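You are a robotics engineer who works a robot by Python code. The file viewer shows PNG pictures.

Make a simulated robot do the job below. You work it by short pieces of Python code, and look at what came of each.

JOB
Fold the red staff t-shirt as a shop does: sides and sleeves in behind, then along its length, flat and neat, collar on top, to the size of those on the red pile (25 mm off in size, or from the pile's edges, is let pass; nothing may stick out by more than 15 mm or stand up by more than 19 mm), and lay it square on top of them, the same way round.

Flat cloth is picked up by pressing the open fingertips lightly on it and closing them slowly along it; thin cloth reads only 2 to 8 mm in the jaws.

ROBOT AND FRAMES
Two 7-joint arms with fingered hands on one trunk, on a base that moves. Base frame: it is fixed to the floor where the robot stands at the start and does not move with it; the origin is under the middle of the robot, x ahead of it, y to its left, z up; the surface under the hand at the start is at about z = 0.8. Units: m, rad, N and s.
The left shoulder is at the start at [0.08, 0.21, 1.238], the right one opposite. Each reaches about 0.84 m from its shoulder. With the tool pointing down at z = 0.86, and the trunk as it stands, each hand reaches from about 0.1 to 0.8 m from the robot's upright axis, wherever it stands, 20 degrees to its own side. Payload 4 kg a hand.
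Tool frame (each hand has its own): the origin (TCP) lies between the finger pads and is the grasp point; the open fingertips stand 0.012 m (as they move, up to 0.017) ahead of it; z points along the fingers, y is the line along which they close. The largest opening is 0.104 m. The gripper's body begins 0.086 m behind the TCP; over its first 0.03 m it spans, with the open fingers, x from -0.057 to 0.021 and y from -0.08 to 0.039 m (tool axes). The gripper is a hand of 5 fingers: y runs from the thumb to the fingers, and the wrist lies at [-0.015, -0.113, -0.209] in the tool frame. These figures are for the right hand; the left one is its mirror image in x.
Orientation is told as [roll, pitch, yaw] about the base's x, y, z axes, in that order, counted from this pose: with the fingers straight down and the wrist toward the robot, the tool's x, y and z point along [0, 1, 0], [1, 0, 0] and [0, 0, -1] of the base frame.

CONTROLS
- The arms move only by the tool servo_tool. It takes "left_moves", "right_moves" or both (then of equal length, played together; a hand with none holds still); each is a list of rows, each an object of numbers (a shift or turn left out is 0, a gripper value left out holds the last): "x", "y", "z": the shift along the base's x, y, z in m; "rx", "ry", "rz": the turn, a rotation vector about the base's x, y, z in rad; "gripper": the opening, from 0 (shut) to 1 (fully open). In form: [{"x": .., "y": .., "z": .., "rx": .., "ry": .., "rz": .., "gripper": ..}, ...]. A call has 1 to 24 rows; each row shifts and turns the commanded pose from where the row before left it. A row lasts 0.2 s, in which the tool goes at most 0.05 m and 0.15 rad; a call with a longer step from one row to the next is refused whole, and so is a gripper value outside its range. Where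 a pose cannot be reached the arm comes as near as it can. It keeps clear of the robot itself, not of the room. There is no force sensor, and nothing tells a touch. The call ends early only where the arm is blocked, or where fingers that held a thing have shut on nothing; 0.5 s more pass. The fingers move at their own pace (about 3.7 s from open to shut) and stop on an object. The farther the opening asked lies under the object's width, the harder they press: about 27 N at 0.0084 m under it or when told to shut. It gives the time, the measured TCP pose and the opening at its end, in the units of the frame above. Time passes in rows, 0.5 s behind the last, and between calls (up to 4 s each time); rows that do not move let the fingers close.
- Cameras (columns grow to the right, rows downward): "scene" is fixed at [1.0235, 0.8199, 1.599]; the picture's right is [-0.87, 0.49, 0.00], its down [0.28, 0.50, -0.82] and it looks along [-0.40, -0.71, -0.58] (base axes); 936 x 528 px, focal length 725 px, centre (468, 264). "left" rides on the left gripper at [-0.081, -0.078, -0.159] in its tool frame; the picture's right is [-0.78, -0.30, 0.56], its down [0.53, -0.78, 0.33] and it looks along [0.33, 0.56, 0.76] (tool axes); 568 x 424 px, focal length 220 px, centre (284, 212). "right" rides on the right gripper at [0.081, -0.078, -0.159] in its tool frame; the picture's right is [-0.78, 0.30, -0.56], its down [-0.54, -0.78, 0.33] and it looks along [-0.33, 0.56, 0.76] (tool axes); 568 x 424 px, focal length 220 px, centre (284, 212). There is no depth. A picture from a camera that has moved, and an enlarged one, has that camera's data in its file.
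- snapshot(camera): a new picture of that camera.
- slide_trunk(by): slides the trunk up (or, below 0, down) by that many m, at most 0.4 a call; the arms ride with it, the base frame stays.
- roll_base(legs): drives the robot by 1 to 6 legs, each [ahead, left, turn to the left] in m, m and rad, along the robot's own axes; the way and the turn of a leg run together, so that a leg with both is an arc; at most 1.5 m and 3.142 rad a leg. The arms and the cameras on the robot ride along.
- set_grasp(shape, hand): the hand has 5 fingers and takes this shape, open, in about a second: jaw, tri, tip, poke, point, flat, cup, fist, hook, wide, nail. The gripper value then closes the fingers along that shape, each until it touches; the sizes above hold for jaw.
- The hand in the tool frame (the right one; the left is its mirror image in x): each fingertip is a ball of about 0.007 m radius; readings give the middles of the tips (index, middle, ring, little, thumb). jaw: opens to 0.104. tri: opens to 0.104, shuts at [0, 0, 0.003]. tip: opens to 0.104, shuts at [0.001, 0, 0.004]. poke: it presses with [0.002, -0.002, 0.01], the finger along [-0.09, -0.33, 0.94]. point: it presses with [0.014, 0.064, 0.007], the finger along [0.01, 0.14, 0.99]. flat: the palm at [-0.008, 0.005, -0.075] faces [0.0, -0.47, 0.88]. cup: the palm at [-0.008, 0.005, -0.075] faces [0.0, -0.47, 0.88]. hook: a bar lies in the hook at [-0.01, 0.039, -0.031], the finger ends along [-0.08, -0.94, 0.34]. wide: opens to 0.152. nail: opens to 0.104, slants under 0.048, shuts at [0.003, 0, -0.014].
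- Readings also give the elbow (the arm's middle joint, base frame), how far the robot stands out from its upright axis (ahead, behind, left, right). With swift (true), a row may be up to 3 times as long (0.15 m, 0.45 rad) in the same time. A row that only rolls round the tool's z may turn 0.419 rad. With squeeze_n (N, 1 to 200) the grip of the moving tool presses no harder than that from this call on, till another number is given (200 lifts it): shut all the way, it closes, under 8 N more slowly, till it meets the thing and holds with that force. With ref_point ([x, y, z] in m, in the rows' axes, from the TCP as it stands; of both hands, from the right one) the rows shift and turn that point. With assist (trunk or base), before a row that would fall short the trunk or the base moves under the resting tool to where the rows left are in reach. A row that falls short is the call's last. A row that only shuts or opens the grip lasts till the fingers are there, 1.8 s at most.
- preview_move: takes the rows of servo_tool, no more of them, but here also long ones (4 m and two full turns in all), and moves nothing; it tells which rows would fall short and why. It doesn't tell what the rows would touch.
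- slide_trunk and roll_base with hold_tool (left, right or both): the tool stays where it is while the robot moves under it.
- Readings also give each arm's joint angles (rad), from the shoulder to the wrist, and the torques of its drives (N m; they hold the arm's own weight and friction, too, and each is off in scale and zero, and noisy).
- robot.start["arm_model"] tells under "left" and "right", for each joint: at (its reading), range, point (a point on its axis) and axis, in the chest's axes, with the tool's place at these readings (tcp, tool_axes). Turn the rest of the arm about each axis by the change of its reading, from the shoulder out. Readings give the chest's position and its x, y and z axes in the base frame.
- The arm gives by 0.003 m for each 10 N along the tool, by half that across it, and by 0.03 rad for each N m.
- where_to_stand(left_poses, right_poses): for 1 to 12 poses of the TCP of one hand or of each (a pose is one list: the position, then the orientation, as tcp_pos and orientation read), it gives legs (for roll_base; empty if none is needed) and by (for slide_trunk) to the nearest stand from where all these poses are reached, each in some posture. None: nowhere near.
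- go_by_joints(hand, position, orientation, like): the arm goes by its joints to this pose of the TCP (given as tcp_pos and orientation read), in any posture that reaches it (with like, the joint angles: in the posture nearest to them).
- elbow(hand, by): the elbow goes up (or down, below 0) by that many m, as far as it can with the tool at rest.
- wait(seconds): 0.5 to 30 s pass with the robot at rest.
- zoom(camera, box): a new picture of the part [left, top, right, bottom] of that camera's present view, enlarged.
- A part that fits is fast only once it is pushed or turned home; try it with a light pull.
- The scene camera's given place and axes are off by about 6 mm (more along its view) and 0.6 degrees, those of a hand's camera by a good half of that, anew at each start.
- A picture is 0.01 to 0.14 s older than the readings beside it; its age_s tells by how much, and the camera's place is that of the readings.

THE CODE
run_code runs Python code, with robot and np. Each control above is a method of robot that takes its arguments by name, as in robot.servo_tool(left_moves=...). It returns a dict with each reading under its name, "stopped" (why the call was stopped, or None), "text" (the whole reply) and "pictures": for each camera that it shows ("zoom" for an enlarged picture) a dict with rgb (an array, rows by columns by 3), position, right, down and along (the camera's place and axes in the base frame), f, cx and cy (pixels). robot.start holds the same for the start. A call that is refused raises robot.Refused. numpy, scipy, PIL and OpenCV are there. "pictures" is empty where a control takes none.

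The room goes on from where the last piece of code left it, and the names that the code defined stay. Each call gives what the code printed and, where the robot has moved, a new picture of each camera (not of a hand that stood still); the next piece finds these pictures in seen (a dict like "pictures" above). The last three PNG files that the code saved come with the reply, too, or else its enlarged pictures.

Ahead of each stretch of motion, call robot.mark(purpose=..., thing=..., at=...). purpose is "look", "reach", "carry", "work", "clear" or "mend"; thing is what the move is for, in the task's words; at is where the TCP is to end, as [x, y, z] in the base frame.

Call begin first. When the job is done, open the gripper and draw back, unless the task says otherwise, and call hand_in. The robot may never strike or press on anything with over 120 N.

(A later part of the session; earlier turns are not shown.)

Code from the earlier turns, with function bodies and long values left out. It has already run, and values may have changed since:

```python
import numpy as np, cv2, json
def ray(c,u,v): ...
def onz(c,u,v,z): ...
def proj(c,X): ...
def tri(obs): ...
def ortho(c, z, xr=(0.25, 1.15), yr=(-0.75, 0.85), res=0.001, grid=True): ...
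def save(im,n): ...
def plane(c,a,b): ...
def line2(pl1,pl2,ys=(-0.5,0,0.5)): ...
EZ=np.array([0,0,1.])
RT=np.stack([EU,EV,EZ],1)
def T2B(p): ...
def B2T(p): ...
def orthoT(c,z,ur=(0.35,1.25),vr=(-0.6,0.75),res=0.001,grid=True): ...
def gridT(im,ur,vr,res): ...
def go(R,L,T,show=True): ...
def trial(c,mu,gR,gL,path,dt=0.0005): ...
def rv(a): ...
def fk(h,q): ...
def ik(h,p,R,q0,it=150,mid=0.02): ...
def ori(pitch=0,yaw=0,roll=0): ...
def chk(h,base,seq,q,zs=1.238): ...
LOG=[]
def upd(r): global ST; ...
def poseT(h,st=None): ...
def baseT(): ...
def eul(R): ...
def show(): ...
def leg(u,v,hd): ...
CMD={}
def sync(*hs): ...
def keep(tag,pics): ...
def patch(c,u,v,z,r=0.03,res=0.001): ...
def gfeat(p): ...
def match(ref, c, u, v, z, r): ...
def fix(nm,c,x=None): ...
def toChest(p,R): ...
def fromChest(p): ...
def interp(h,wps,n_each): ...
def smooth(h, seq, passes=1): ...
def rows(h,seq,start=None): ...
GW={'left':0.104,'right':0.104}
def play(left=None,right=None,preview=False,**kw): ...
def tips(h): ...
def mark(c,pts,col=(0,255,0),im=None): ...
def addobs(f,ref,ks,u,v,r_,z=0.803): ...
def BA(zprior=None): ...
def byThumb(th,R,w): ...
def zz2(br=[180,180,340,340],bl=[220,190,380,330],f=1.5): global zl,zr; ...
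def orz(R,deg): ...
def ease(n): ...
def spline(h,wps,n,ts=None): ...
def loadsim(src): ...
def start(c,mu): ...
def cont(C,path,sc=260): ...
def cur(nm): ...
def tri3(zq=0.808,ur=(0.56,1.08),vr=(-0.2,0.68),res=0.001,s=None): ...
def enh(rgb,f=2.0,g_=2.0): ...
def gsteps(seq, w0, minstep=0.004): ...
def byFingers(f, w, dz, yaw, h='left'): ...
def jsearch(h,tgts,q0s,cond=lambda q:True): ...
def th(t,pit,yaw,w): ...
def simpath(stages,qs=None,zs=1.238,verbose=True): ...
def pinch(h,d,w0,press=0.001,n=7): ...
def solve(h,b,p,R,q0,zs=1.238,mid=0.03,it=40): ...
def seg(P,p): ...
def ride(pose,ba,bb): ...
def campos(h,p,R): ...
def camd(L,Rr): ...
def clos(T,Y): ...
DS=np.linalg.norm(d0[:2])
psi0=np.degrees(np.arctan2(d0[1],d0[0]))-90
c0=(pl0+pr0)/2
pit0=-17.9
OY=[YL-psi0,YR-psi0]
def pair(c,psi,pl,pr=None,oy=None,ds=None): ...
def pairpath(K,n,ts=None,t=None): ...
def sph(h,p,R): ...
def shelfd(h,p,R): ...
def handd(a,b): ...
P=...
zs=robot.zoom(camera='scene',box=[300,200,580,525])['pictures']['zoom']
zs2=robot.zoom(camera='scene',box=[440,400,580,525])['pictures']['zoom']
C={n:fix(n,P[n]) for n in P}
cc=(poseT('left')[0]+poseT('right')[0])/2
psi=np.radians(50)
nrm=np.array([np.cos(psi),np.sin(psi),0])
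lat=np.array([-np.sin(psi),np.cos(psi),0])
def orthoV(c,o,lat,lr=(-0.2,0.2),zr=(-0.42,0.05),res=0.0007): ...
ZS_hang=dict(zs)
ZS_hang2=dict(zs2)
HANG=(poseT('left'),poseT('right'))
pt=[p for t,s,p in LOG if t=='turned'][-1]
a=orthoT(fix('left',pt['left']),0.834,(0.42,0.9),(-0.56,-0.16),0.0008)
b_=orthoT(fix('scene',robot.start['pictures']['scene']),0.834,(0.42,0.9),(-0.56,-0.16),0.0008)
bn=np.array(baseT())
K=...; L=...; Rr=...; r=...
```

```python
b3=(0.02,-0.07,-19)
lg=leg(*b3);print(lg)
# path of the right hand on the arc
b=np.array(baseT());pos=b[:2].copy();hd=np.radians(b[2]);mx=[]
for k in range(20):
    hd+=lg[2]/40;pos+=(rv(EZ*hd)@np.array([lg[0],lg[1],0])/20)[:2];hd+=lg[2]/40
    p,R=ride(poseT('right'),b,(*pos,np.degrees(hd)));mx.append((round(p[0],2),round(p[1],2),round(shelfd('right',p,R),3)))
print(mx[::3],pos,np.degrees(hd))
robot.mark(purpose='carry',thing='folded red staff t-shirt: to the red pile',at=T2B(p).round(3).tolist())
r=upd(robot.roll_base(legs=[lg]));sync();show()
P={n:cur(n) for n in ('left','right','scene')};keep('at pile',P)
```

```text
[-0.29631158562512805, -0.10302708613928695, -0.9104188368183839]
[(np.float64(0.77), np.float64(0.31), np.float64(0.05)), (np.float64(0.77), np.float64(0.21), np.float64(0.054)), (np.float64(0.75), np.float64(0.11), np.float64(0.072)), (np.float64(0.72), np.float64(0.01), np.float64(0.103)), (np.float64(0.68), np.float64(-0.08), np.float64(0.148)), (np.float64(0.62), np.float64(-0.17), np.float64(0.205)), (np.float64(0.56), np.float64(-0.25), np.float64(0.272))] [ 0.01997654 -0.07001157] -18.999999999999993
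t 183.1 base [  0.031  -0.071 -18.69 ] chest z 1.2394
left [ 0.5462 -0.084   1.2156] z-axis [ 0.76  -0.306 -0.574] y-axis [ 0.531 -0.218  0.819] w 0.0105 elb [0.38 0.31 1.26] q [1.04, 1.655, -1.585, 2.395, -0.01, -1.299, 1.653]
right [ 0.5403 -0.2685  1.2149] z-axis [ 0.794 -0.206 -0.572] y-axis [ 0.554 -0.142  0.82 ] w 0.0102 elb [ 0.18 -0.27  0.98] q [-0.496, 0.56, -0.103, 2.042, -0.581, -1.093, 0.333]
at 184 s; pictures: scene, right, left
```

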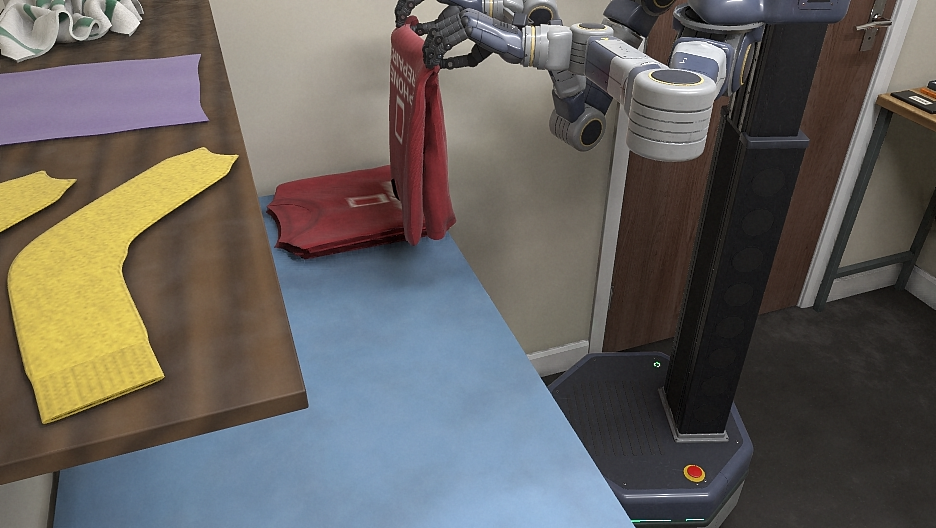

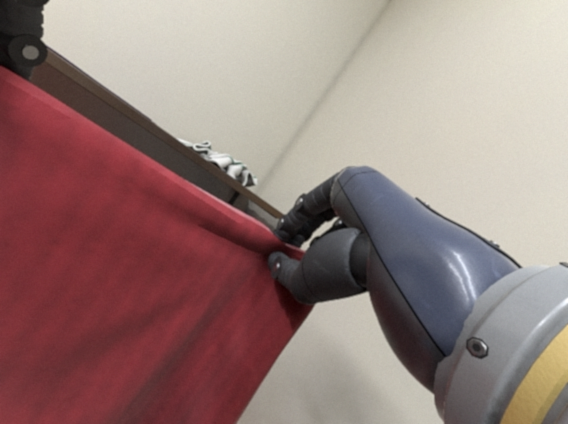

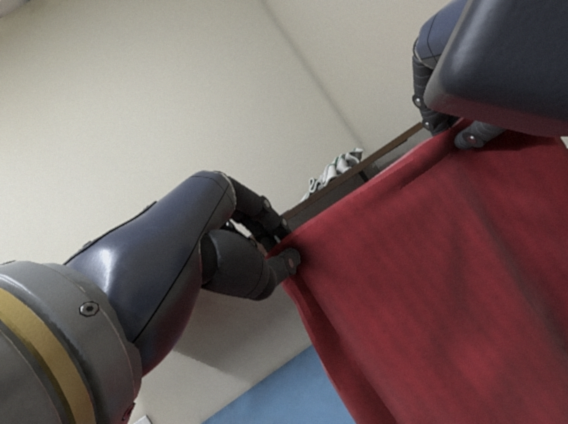

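```python
z1=robot.zoom(camera='scene',box=[330,15,510,260])['pictures']['zoom'];save(enh(z1['rgb'],2,1.2),'a.png')
z2=robot.zoom(camera='scene',box=[370,170,480,255])['pictures']['zoom'];save(enh(z2['rgb'],1.6,1.4),'b.png')
zl=robot.zoom(camera='left',box=[284,200,568,424])['pictures']['zoom'];save(enh(zl['rgb'],2,1.6),'c.png')
```

```text
at 186 s; pictures: a.png, b.png, c.png
```

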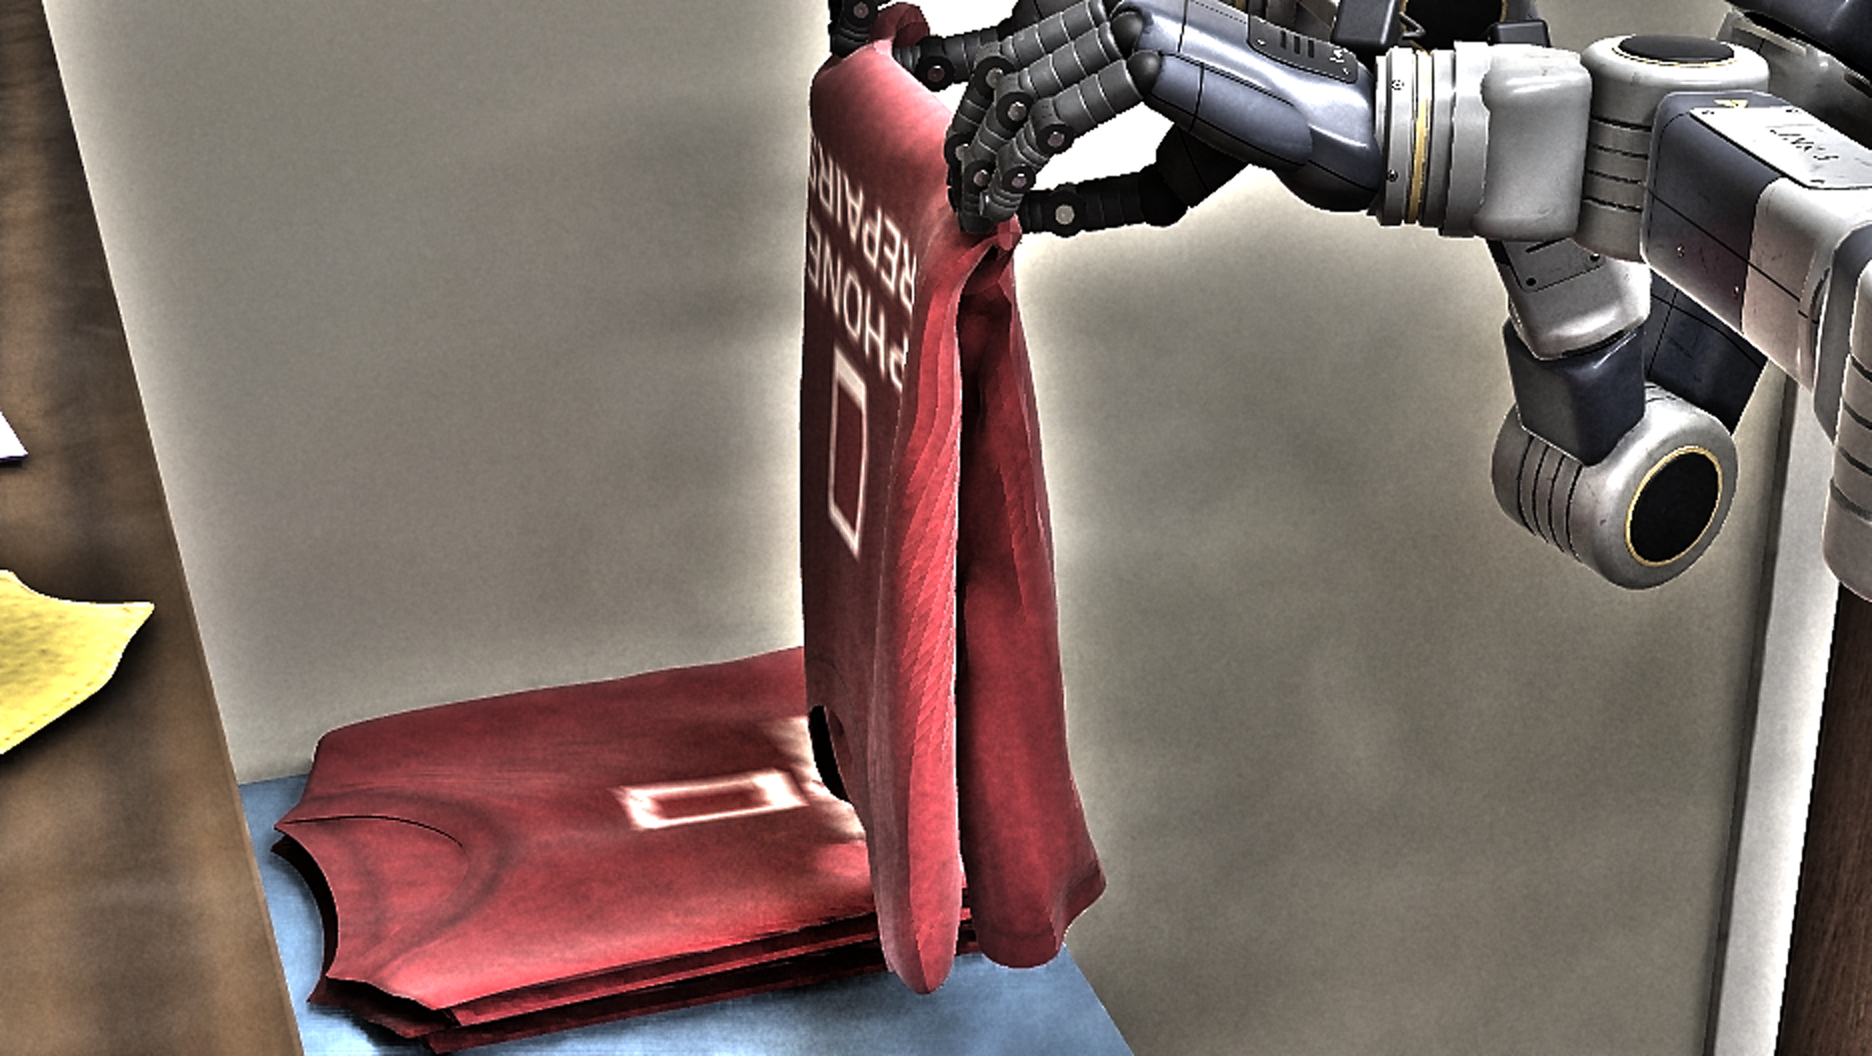

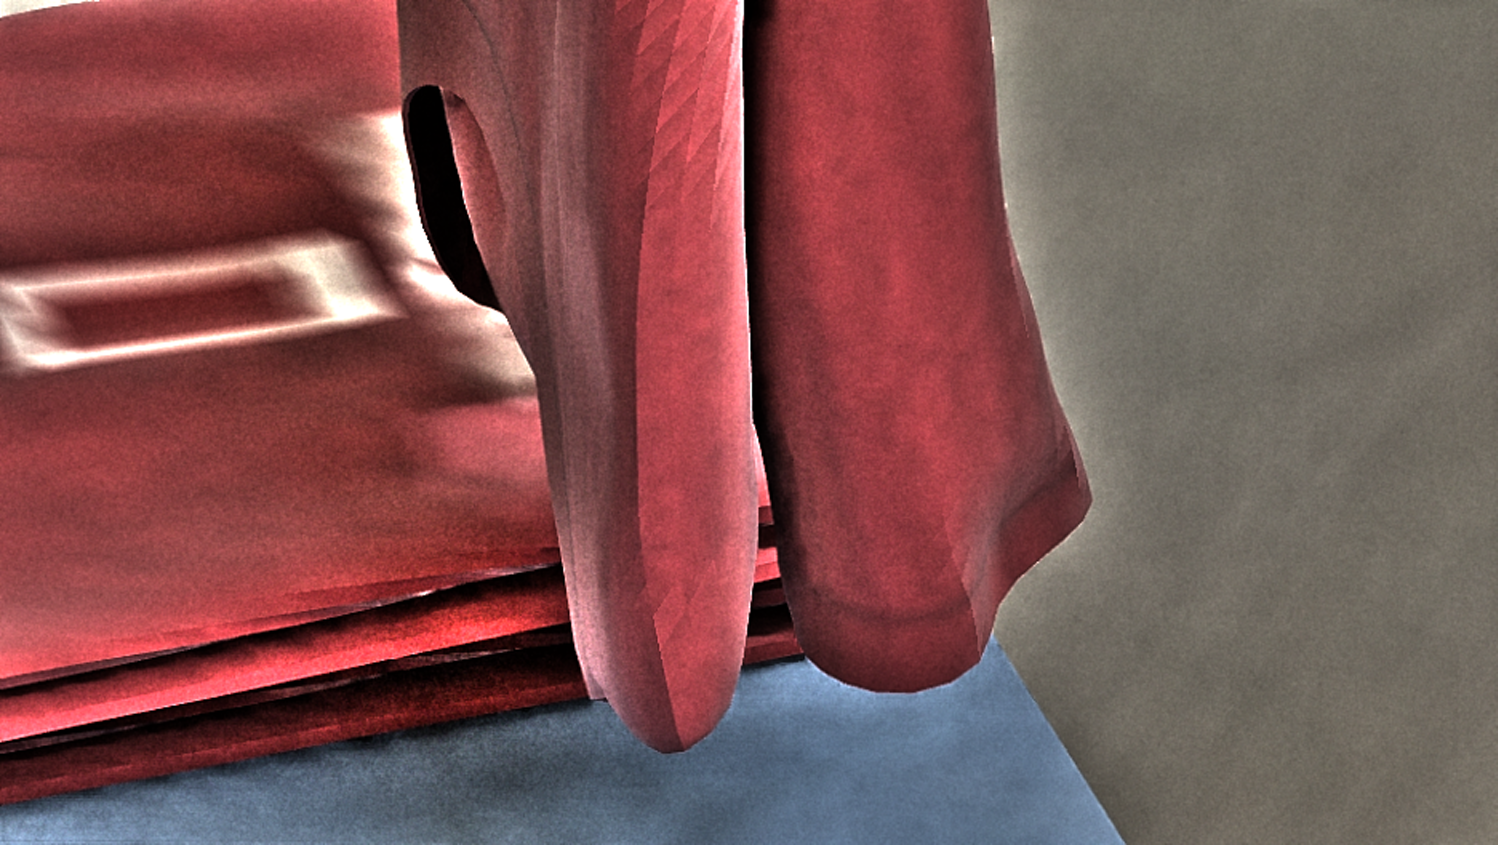

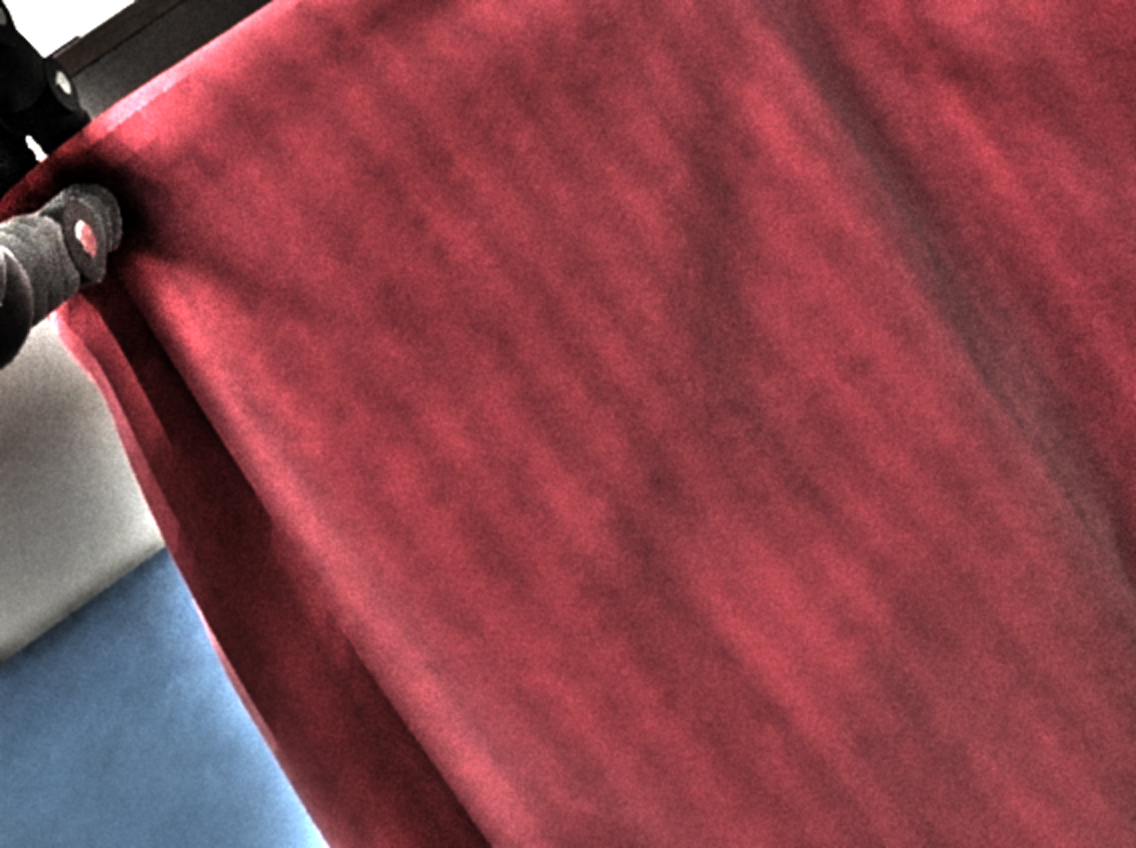

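```python
def pairframe(pl,pr):
    c=(pl+pr)/2;d=pl-pr;return c,rv(EZ*(np.arctan2(d[1],d[0])-np.pi/2))
cA,RA=pairframe(HANG[0][0],HANG[1][0]);cB,RB=pairframe(poseT('left')[0],poseT('right')[0]);print(cB,np.degrees(np.arctan2(RB[1,0],RB[0,0])))
def camrel(c,c0,R0_):
    d=dict(c);d['position']=R0_.T@(B2T(c['position'])-c0)
    for k in ('right','down','along'): d[k]=R0_.T@(RT.T@c[k])
    return d
A2=camrel(fix('scene',ZS_hang2),cA,RA);A1=camrel(fix('scene',ZS_hang),cA,RA);B2=camrel(fix('scene',z2),cB,RB);B1=camrel(fix('scene',z1),cB,RB)
for nm,o in [('L shoulder',[(A2,880/1.6,757/1.6),(B2,680/1.6,750/1.6)]),('L hem',[(A2,945/1.6,588/1.6),(B2,895/1.6,690/1.6)]),('L collar tip',[(A2,497/1.6,755/1.6),(B2,592/1.6,698/1.6)]),
   ('neck front',[(A1,722/1.8,716/1.8),(B2,428/1.6,86/1.6)]),('logo BL',[(A1,815/1.8,566/1.8),(B1,857/2,557/2)]),('logo BR',[(A1,706/1.8,540/1.8),(B1,830/2,512/2)]),('logo TL',[(A1,827/1.8,395/1.8),(B1,864/2,378/2)]),('logo TR',[(A1,707/1.8,375/1.8),(B1,835/2,345/2)])]:
    X,e=tri(o);print(nm,X.round(3),e)
for nm,(x,y) in [('hem flare',(1090,505)),('hem near side',(985,650)),('hem far side',(805,655)),('R collar tip?',(490,305))]:
    print(nm,[onz(B2,x/1.6,y/1.6,z).round(3).tolist() for z in (-0.31,-0.33,-0.35)])
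print('R tip view1',[onz(A1,622/1.8,775/1.8,z).round(3).tolist() for z in (-0.32,-0.335,-0.35)])
print('R shoulder view1',[onz(A1,545/1.8,688/1.8,z).round(3).tolist() for z in (-0.30,-0.315,-0.33)])
```

```text
[ 0.54324096 -0.17625663  1.21525   ] -1.8099324740202392
L shoulder [ 0.047  0.116 -0.318] [[-0.2, 6.6], [4.0, -4.4]]
L hem [ 0.01   0.117 -0.315] [[0.1, -3.5], [-2.1, 2.4]]
L collar tip [ 0.048  0.048 -0.349] [[-0.4, 6.4], [3.8, -4.2]]
neck front [ 0.053 -0.041 -0.263] [[-0.3, 4.0], [5.7, -7.1]]
logo BL [ 0.041 -0.004 -0.178] [[-0.1, 2.4], [1.1, -1.5]]
logo BR [ 0.042 -0.047 -0.177] [[-0.1, 1.4], [0.6, -0.9]]
logo TL [ 0.035  0.001 -0.098] [[-0.1, 2.3], [1.0, -1.6]]
logo TR [ 0.036 -0.045 -0.102] [[-0.1, 2.4], [1.0, -1.6]]
hem flare [[-0.041, 0.074, -0.31], [-0.051, 0.043, -0.33], [-0.061, 0.011, -0.35]]
hem near side [[-0.008, 0.116, -0.31], [-0.017, 0.086, -0.33], [-0.026, 0.055, -0.35]]
hem far side [[0.023, 0.107, -0.31], [0.015, 0.077, -0.33], [0.007, 0.047, -0.35]]
R collar tip? [[0.047, -0.033, -0.31], [0.04, -0.067, -0.33], [0.033, -0.102, -0.35]]
R tip view1 [[0.048, -0.092, -0.32], [0.037, -0.099, -0.335], [0.027, -0.106, -0.35]]
R shoulder view1 [[0.032, -0.135, -0.3], [0.021, -0.143, -0.315], [0.009, -0.151, -0.33]]
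at 186 s; pictures: none, as the robot has not moved
```

```python
sync();GW['left']=GW['right']=0.0
cN,RN=pairframe(CMD['left'][0],CMD['right'][0]);psiN=np.degrees(np.arctan2(RN[1,0],RN[0,0]));VC=-0.3445
K=[[*cN,psiN,55,55,*OY],[0.66,-0.275,1.213,-1,60,60,-21,-15],[0.775,-0.338,1.195,0,66,66,-21,-17],[0.828,VC,1.157,0,68,68,-21,-17]]
L,Rr=pairpath(K,22,ts=[1.1,2.1,2.8])
print(camd(L,Rr).min(),np.round([min(shelfd('right',*a[:2]),shelfd('left',*b[:2])) for a,b in zip(Rr,L)],3),min(min(c[1]-r for c,r in sph('right',p,R)) for p,R,w in Rr))
print(np.round([(a[0]+b[0])/2 for a,b in zip(L,Rr)],3)[10:])
r=play(L,Rr,preview=True)
if 'fall short' not in r['text']:
    robot.mark(purpose='carry',thing='folded red staff t-shirt: over the collar end of the red pile',at=T2B(Rr[-1][0]).round(3).tolist())
    r=play(L,Rr);show()
    P={n:cur(n) for n in ('left','right','scene')};keep('touch0',P)
    z1=robot.zoom(camera='scene',box=[215,20,475,280])['pictures']['zoom'];save(enh(z1['rgb'],2,1.2),'a.png')
```

```text
0.066 [0.267 0.259 0.249 0.238 0.225 0.211 0.196 0.18  0.163 0.146 0.127 0.108
 0.089 0.072 0.058 0.046 0.038 0.032 0.029 0.029 0.03  0.031] -0.48411705700926644
[[ 0.695 -0.298  1.21 ]
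 [ 0.716 -0.311  1.208]
 [ 0.735 -0.322  1.204]
 [ 0.753 -0.331  1.201]
 [ 0.769 -0.337  1.197]
 [ 0.782 -0.339  1.193]
 [ 0.793 -0.341  1.187]
 [ 0.803 -0.342  1.181]
 [ 0.811 -0.343  1.174]
 [ 0.818 -0.344  1.168]
 [ 0.824 -0.344  1.162]
 [ 0.828 -0.344  1.157]]
every row is in reach
left fingertips at the last pose, as now bent (base frame): [[0.781, -0.394, 1.167], [0.788, -0.378, 1.166], [0.794, -0.362, 1.163], [0.792, -0.343, 1.169], [0.774, -0.387, 1.151]]
right fingertips at the last pose, as now bent (base frame): [[0.755, -0.566, 1.167], [0.747, -0.579, 1.167], [0.736, -0.594, 1.164], [0.719, -0.602, 1.169], [0.743, -0.567, 1.15]]
left err mm [ 1.6  1.3 -0.8] deg 0.1 w 0.0105
right err mm [ 1.1  1.  -0.2] deg 0.2 w 0.0101
t 191.4 base [  0.031  -0.071 -18.575] chest z 1.2391
left [ 0.8296 -0.2505  1.1562] z-axis [ 0.866 -0.333 -0.374] y-axis [ 0.349 -0.136  0.927] w 0.0105 elb [0.47 0.11 1.19] q [0.274, 1.398, -1.691, 0.932, -0.693, -0.782, 2.168]
right [ 0.8291 -0.4361  1.1568] z-axis [ 0.887 -0.269 -0.374] y-axis [ 0.357 -0.111  0.927] w 0.0101 elb [ 0.31 -0.28  1.12] q [-0.339, 1.211, 0.773, 0.471, -0.77, 0.274, 0.061]
at 192 s; pictures: scene, right, left, a.png
```

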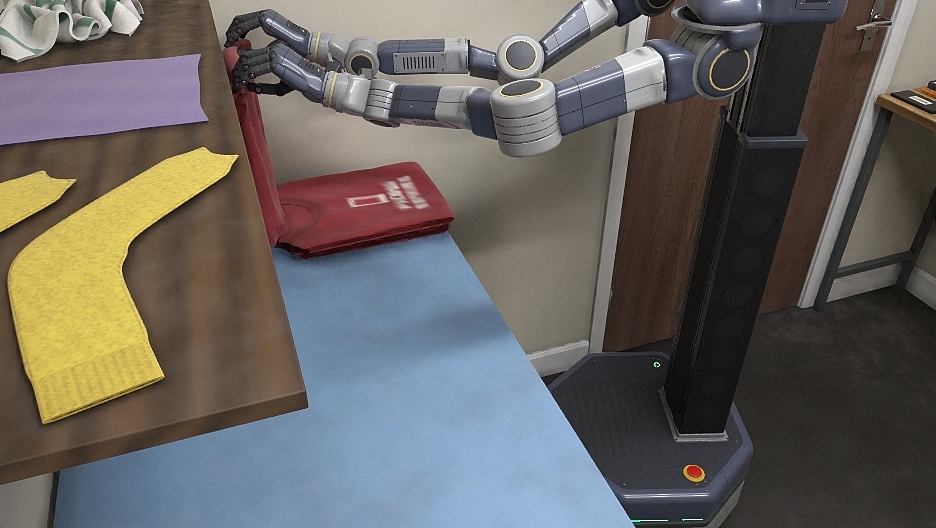

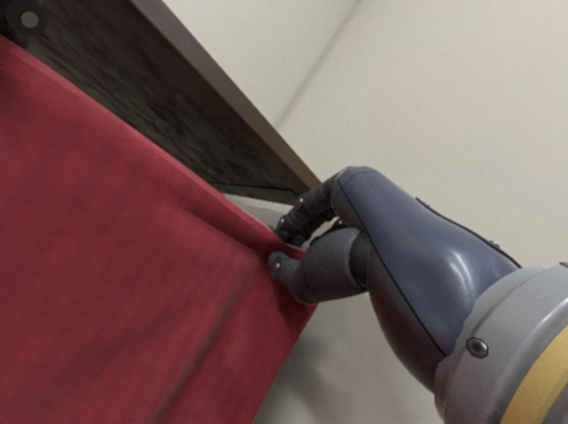

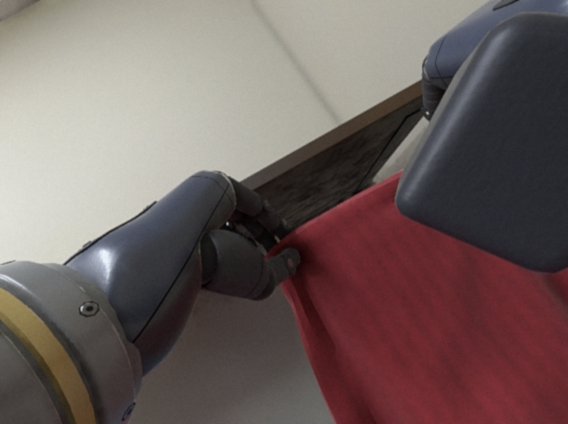

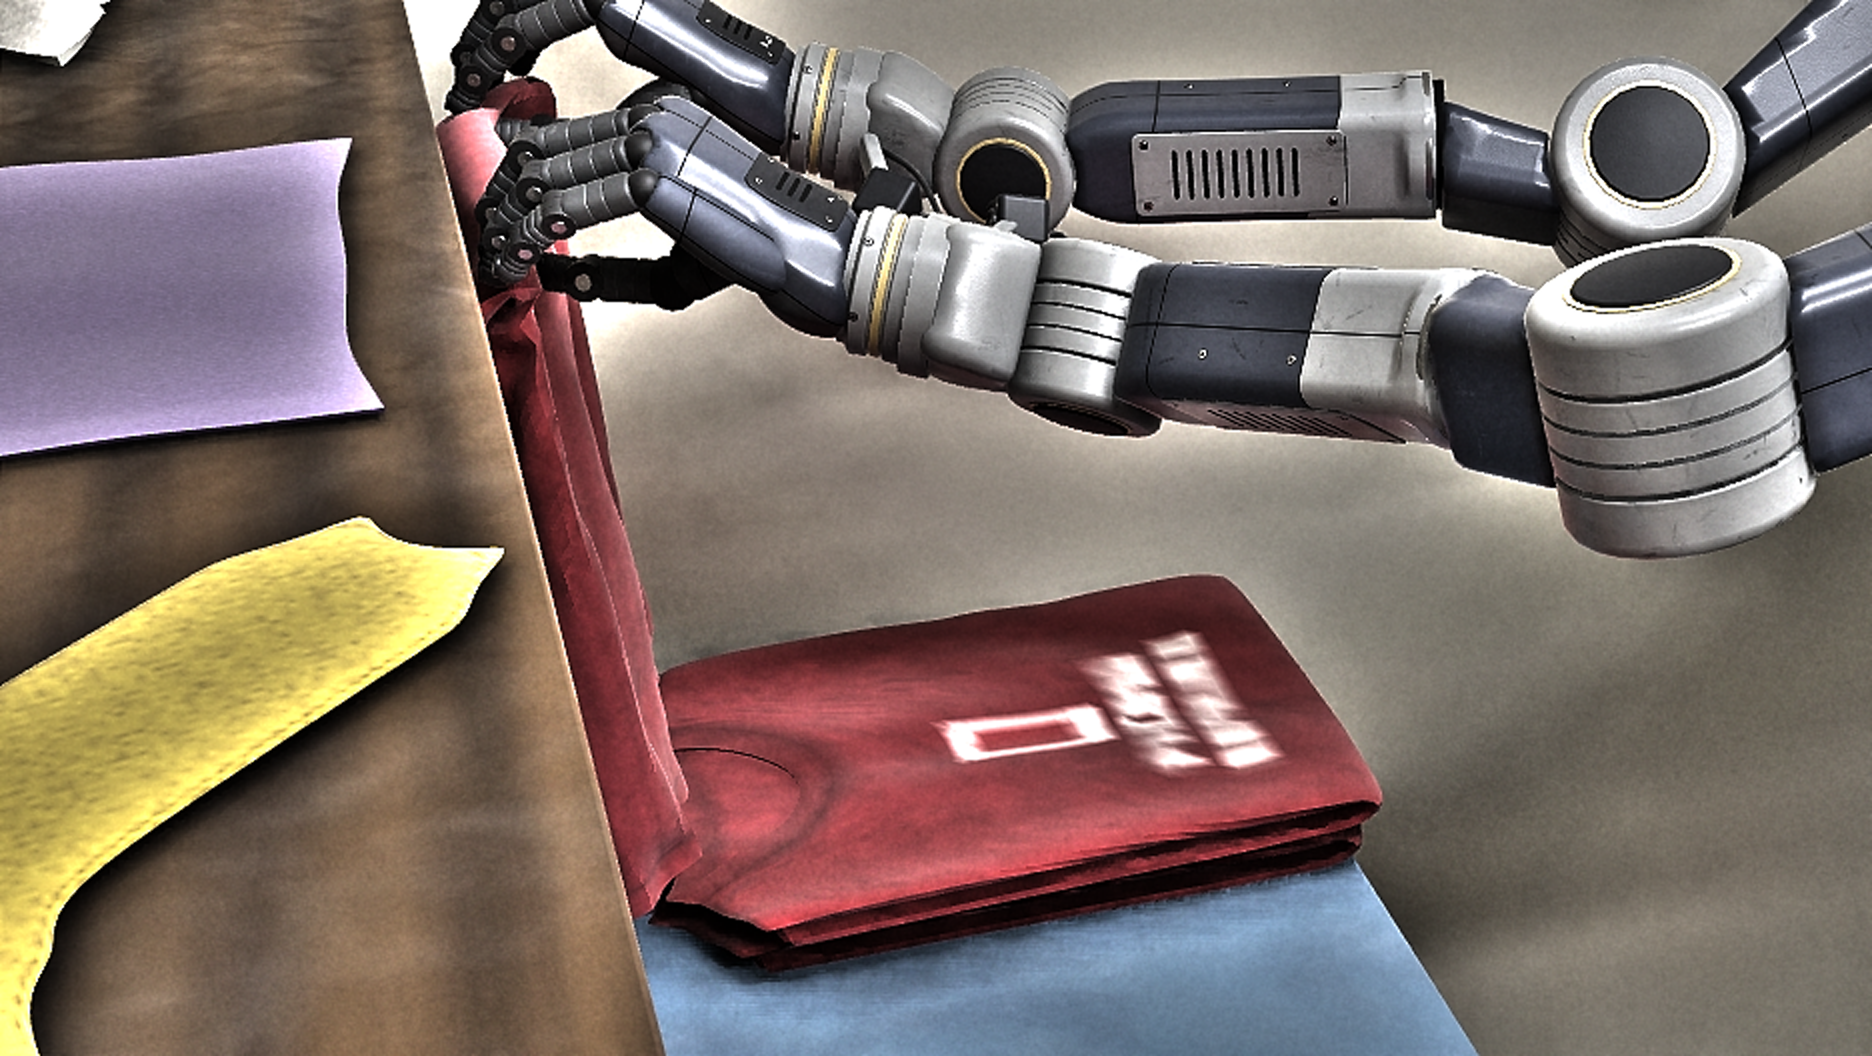

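```python
K=[[0.828,VC,1.157,0,68,68,-21,-17],[0.812,VC,1.138,0,68,68,-21,-17],[0.775,VC,1.124,0,68,68,-21,-17],[0.73,VC,1.106,0,68,68,-21,-17],[0.68,VC,1.08,0,68,68,-21,-17],[0.635,VC,1.046,0,68,68,-21,-17]]
L,Rr=pairpath(K,18,ts=[0.03,0.07,0.118,0.174,0.23])
r=play(L,Rr,preview=True)
if 'fall short' not in r['text']:
    robot.mark(purpose='carry',thing='folded red staff t-shirt: lay it on the red pile',at=T2B([0.482,VC-DS/2,0.862]).round(3).tolist())
    r=play(L,Rr);show()
    P={n:cur(n) for n in ('left','right','scene')};keep('touch1',P)
    z1=robot.zoom(camera='scene',box=[240,90,480,275])['pictures']['zoom'];save(enh(z1['rgb'],2,1.2),'a.png')
```

```text
every row is in reach
left fingertips at the last pose, as now bent (base frame): [[0.591, -0.362, 1.056], [0.598, -0.346, 1.055], [0.604, -0.33, 1.052], [0.602, -0.311, 1.058], [0.582, -0.354, 1.04]]
right fingertips at the last pose, as now bent (base frame): [[0.565, -0.534, 1.056], [0.557, -0.547, 1.056], [0.546, -0.562, 1.053], [0.529, -0.57, 1.058], [0.554, -0.534, 1.039]]
left err mm [ 1.7  1.7 -0.5] deg 0.1 w 0.0105
right err mm [1.  1.4 0. ] deg 0.2 w 0.0102
t 197.0 base [  0.031  -0.071 -18.575] chest z 1.2392
left [ 0.6367 -0.2501  1.0455] z-axis [ 0.866 -0.333 -0.374] y-axis [ 0.349 -0.135  0.927] w 0.0105 elb [0.44 0.13 1.11] q [0.372, 1.108, -1.902, 1.477, -0.833, -1.346, 1.997]
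right [ 0.636  -0.4358  1.046 ] z-axis [ 0.888 -0.268 -0.374] y-axis [ 0.357 -0.112  0.927] w 0.0102 elb [ 0.13 -0.28  0.95] q [-0.428, 0.375, 0.457, 1.391, -0.656, 0.12, 0.506]
at 197 s; pictures: scene, right, left, a.png
```

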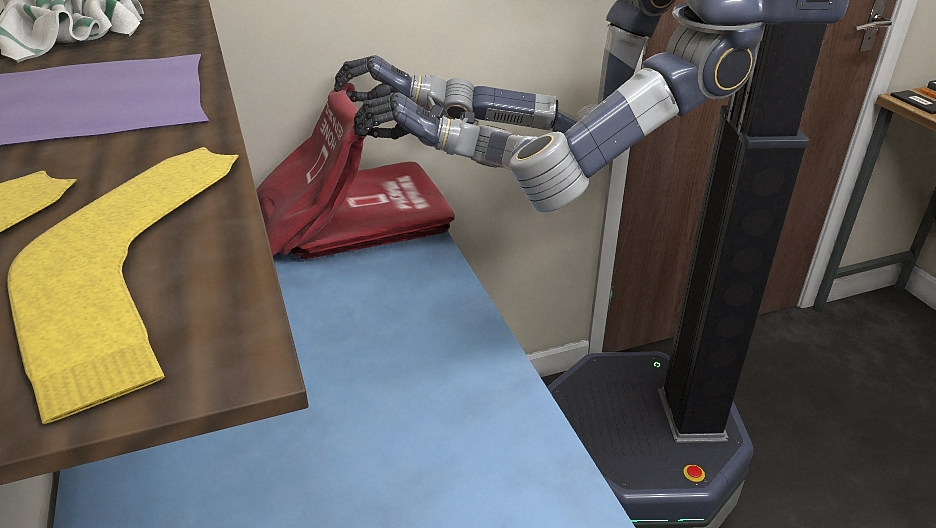

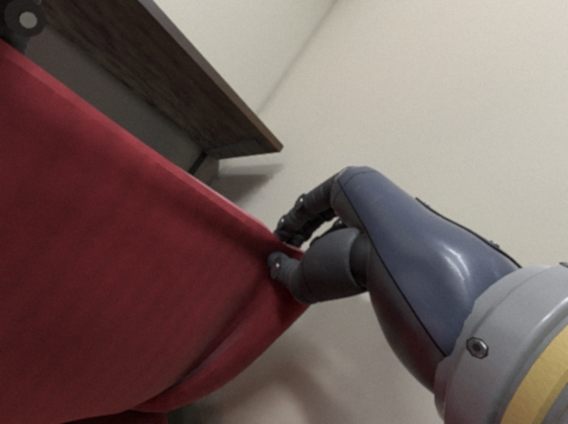

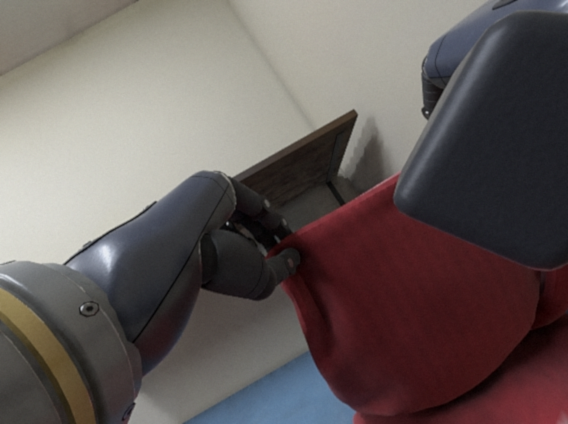

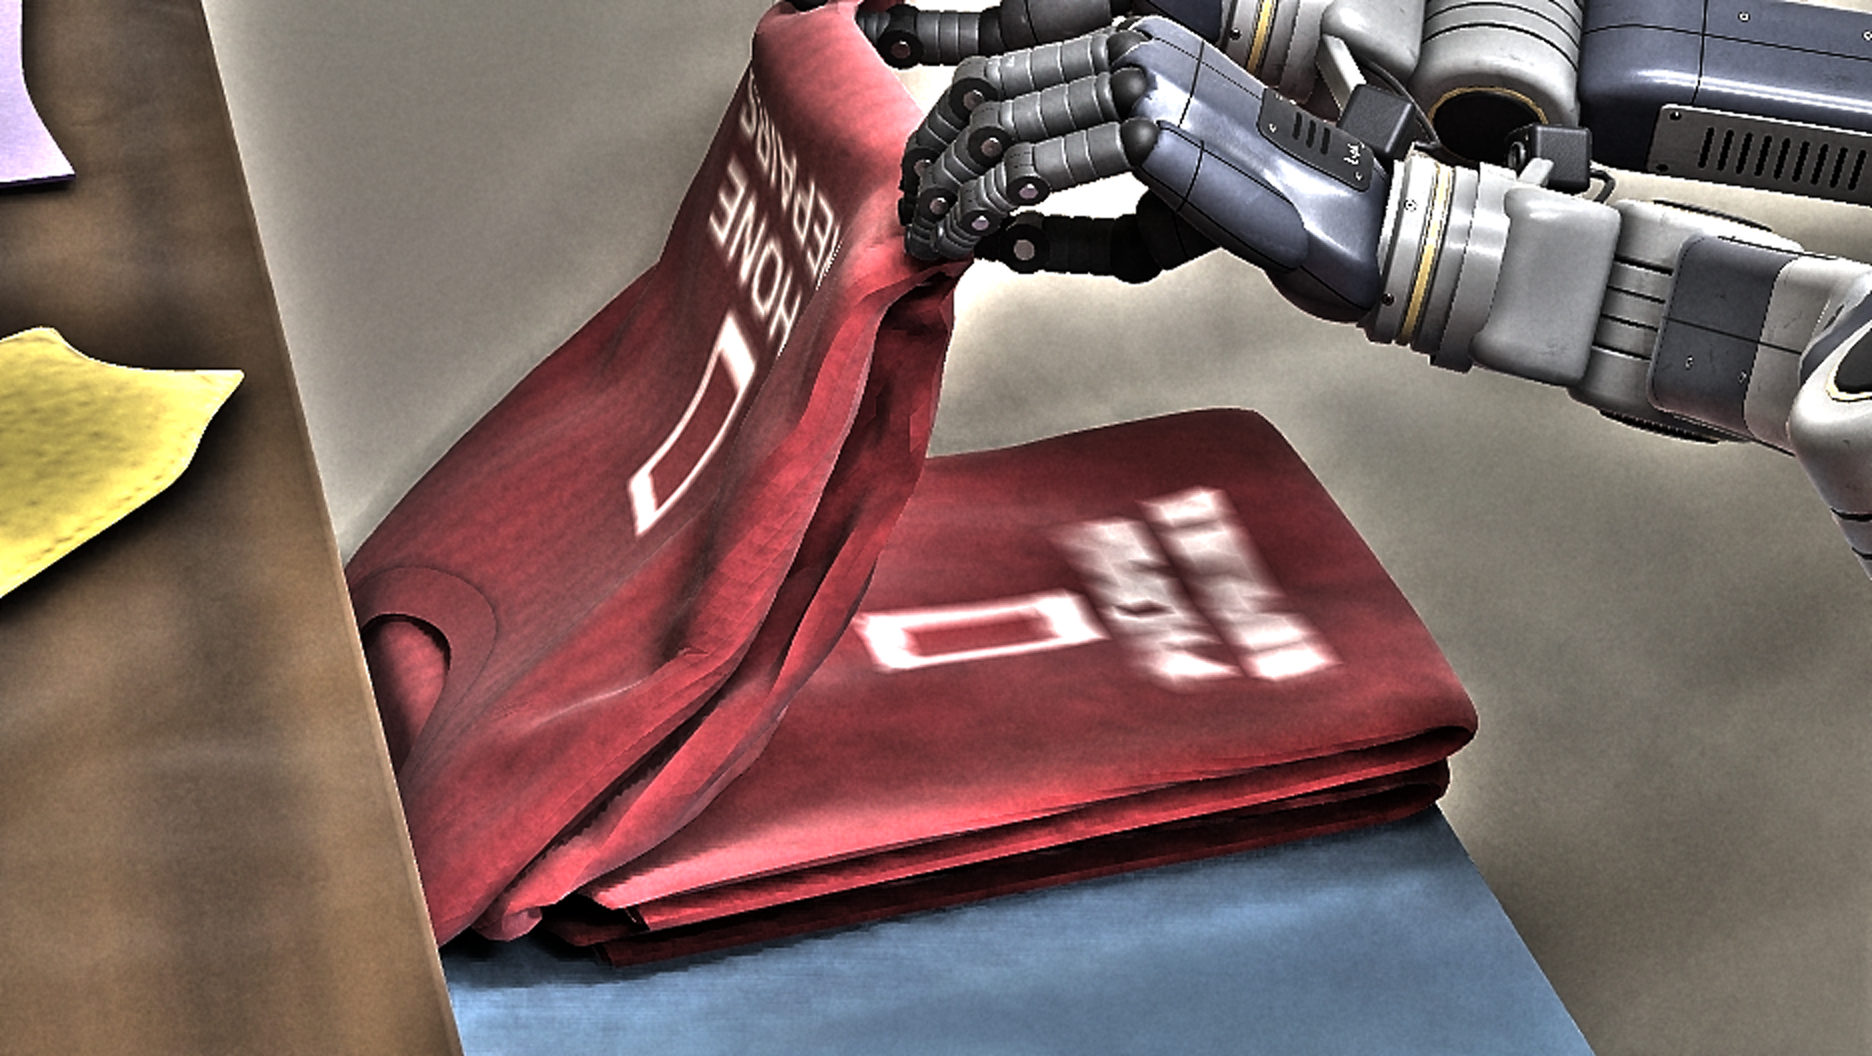

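```python
show();print(CMD['left'][0],CMD['right'][0],GW)
z2=robot.zoom(camera='scene',box=[250,195,370,270])['pictures']['zoom'];save(enh(z2['rgb'],1.7,1.3),'a.png')
zl=robot.zoom(camera='left',box=[280,260,568,424])['pictures']['zoom'];zr=robot.zoom(camera='right',box=[30,260,330,424])['pictures']['zoom']
save(np.concatenate([enh(zl['rgb'],1.6,1.4),enh(zr['rgb'],1.6,1.4)],1),'b.png')
C2=fix('scene',z2)
a=orthoT(fix('scene',cur('scene')),0.836,(0.42,0.9),(-0.56,-0.16),0.0008)
b_=orthoT(fix('scene',robot.start['pictures']['scene']),0.836,(0.42,0.9),(-0.56,-0.16),0.0008)
save(np.concatenate([a,b_],1),'o.png')
```

```text
t 197.0 base [  0.031  -0.071 -18.575] chest z 1.2392
left [ 0.6367 -0.2501  1.0455] z-axis [ 0.866 -0.333 -0.374] y-axis [ 0.349 -0.135  0.927] w 0.0105 elb [0.44 0.13 1.11] q [0.372, 1.108, -1.902, 1.477, -0.833, -1.346, 1.997]
right [ 0.636  -0.4358  1.046 ] z-axis [ 0.888 -0.268 -0.374] y-axis [ 0.357 -0.112  0.927] w 0.0102 elb [ 0.13 -0.28  0.95] q [-0.428, 0.375, 0.457, 1.391, -0.656, 0.12, 0.506]
[ 0.635      -0.25180414  1.046     ] [ 0.635      -0.43719586  1.046     ] {'left': 0.0, 'right': 0.0}
at 197 s; pictures: a.png, b.png, o.png
```

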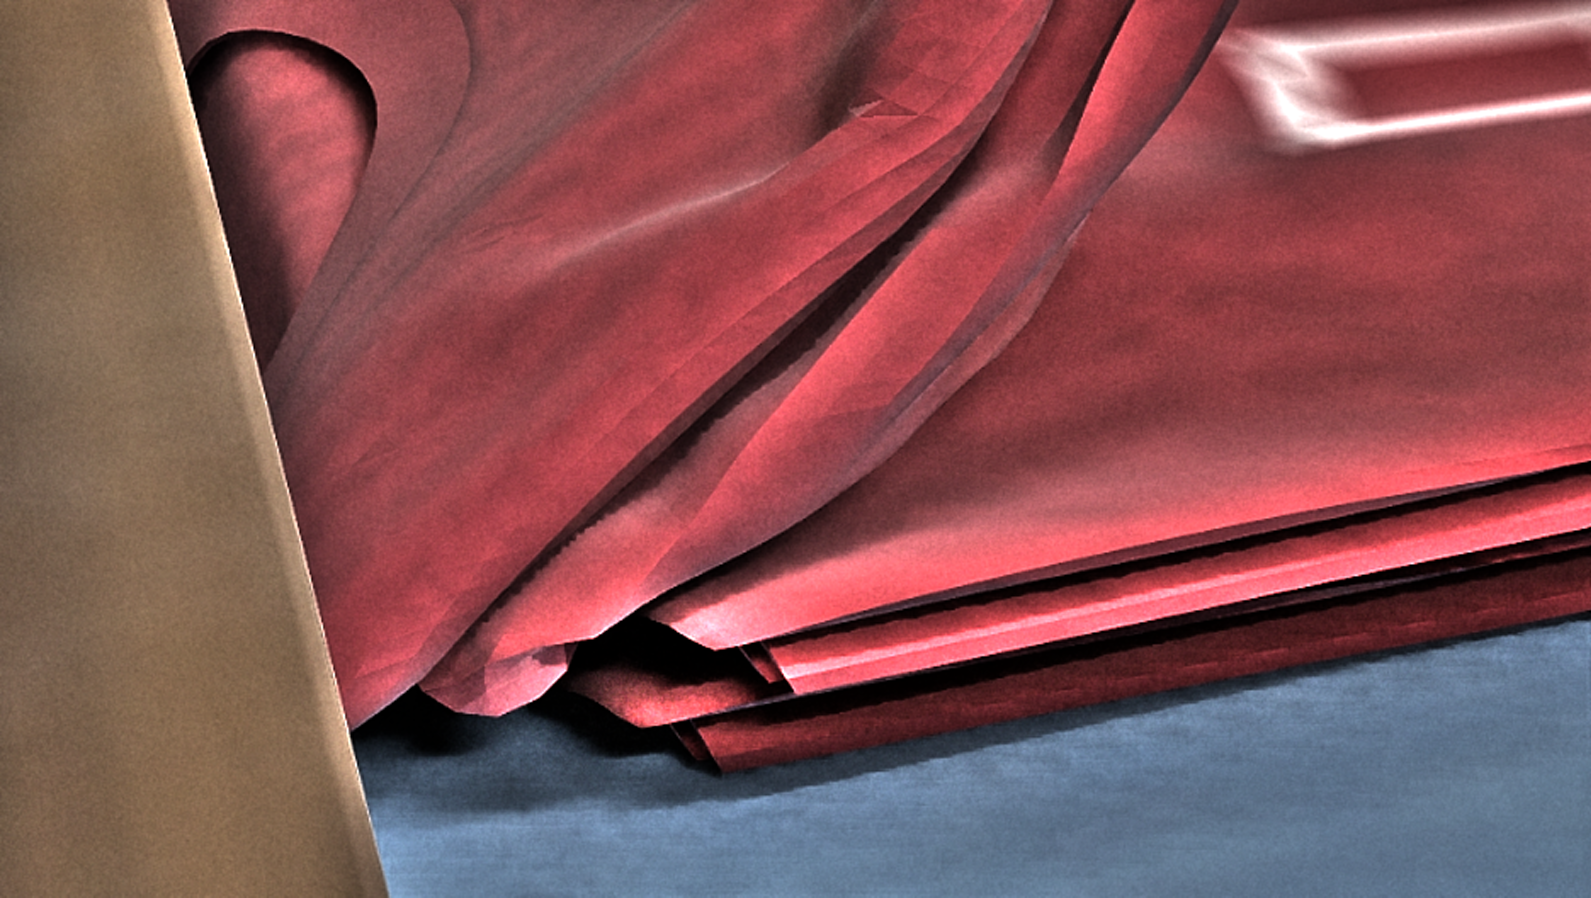

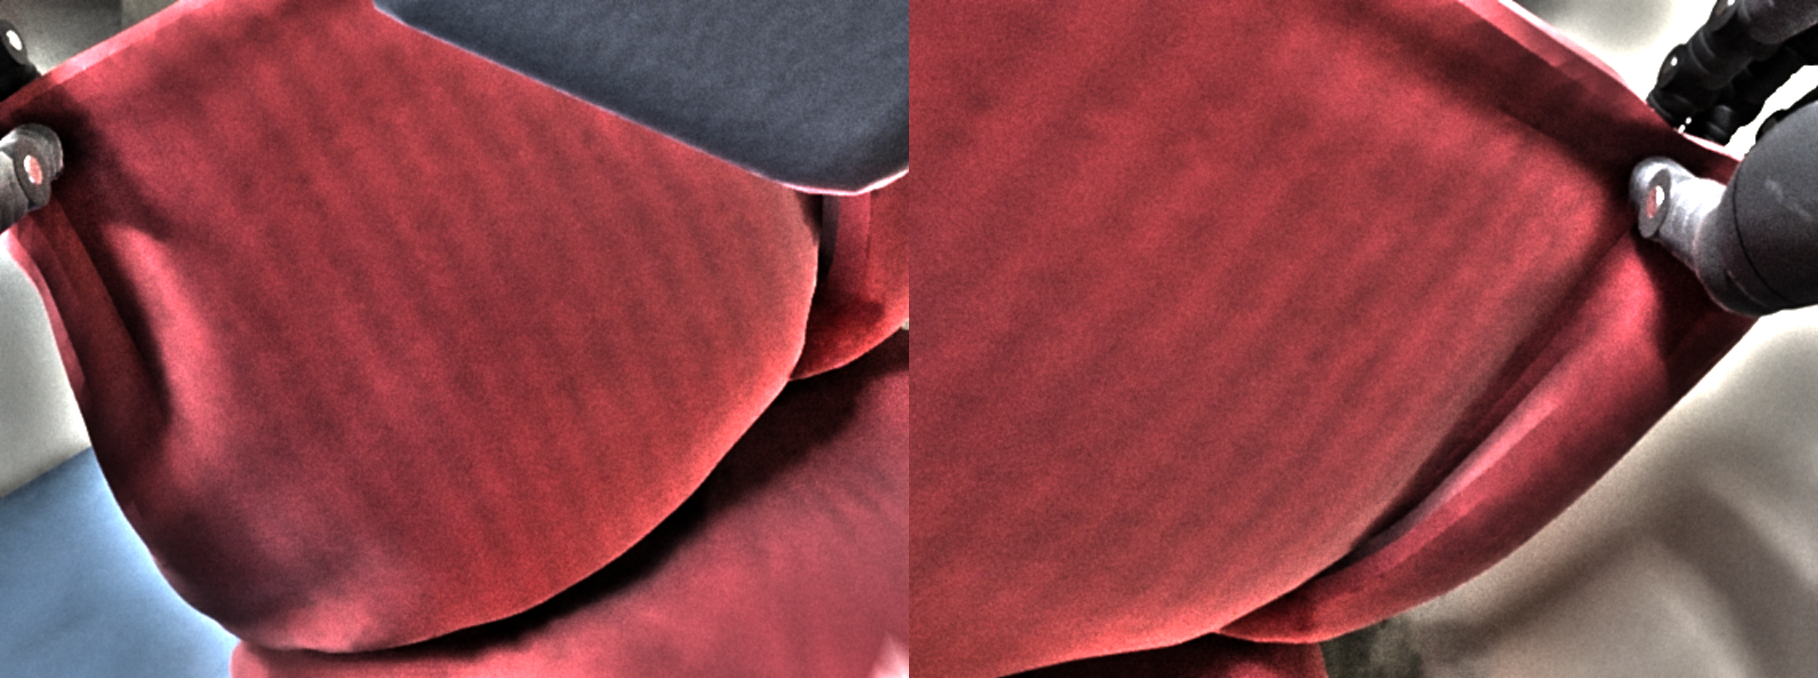

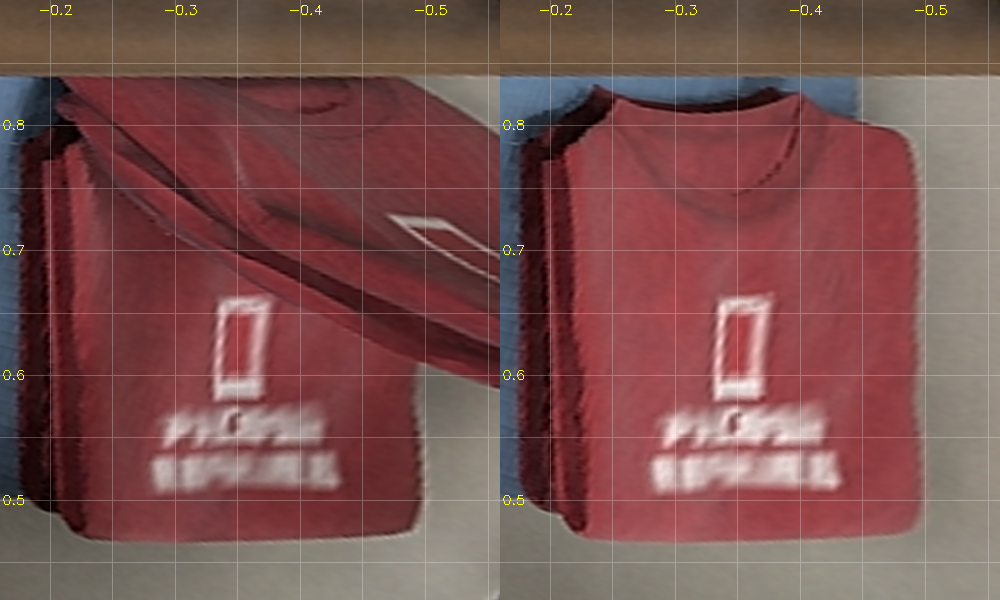

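```python
O=[68,68,-21,-17]
K=[[0.635,VC,1.046,0,*O],[0.603,VC,1.038,0,*O],[0.565,VC,1.002,0,*O],[0.53,VC,0.957,0,*O],[0.508,VC,0.92,0,*O]]
L,Rr=pairpath(K,16,ts=[0.033,0.085,0.142,0.185])
r=play(L,Rr,preview=True)
if 'fall short' not in r['text']:
    r=play(L,Rr);show()
    P={n:cur(n) for n in ('left','right','scene')};keep('touch2',P)
    z1=robot.zoom(camera='scene',box=[245,120,475,275])['pictures']['zoom'];save(enh(z1['rgb'],2,1.2),'a.png')
```

```text
every row is in reach
left fingertips at the last pose, as now bent (base frame): [[0.466, -0.341, 0.93], [0.473, -0.325, 0.929], [0.479, -0.309, 0.926], [0.477, -0.29, 0.932], [0.457, -0.333, 0.914]]
right fingertips at the last pose, as now bent (base frame): [[0.439, -0.513, 0.929], [0.432, -0.526, 0.93], [0.421, -0.541, 0.927], [0.404, -0.549, 0.932], [0.429, -0.513, 0.913]]
left err mm [ 1.7  1.5 -0.7] deg 0.2 w 0.0105
right err mm [ 0.9  0.8 -0.6] deg 0.3 w 0.009
t 201.2 base [  0.031  -0.071 -18.575] chest z 1.2399
left [ 0.5097 -0.2503  0.9193] z-axis [ 0.866 -0.333 -0.373] y-axis [ 0.347 -0.135  0.928] w 0.0105 elb [0.39 0.1  1.03] q [0.223, 0.766, -2.08, 1.332, -1.056, -1.655, 2.089]
right [ 0.5089 -0.4364  0.9194] z-axis [ 0.888 -0.267 -0.374] y-axis [ 0.357 -0.111  0.927] w 0.009 elb [-0.01 -0.31  0.94] q [-0.955, -0.117, 0.86, 1.412, 0.183, 0.501, -0.091]
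at 202 s; pictures: scene, right, left, a.png
```

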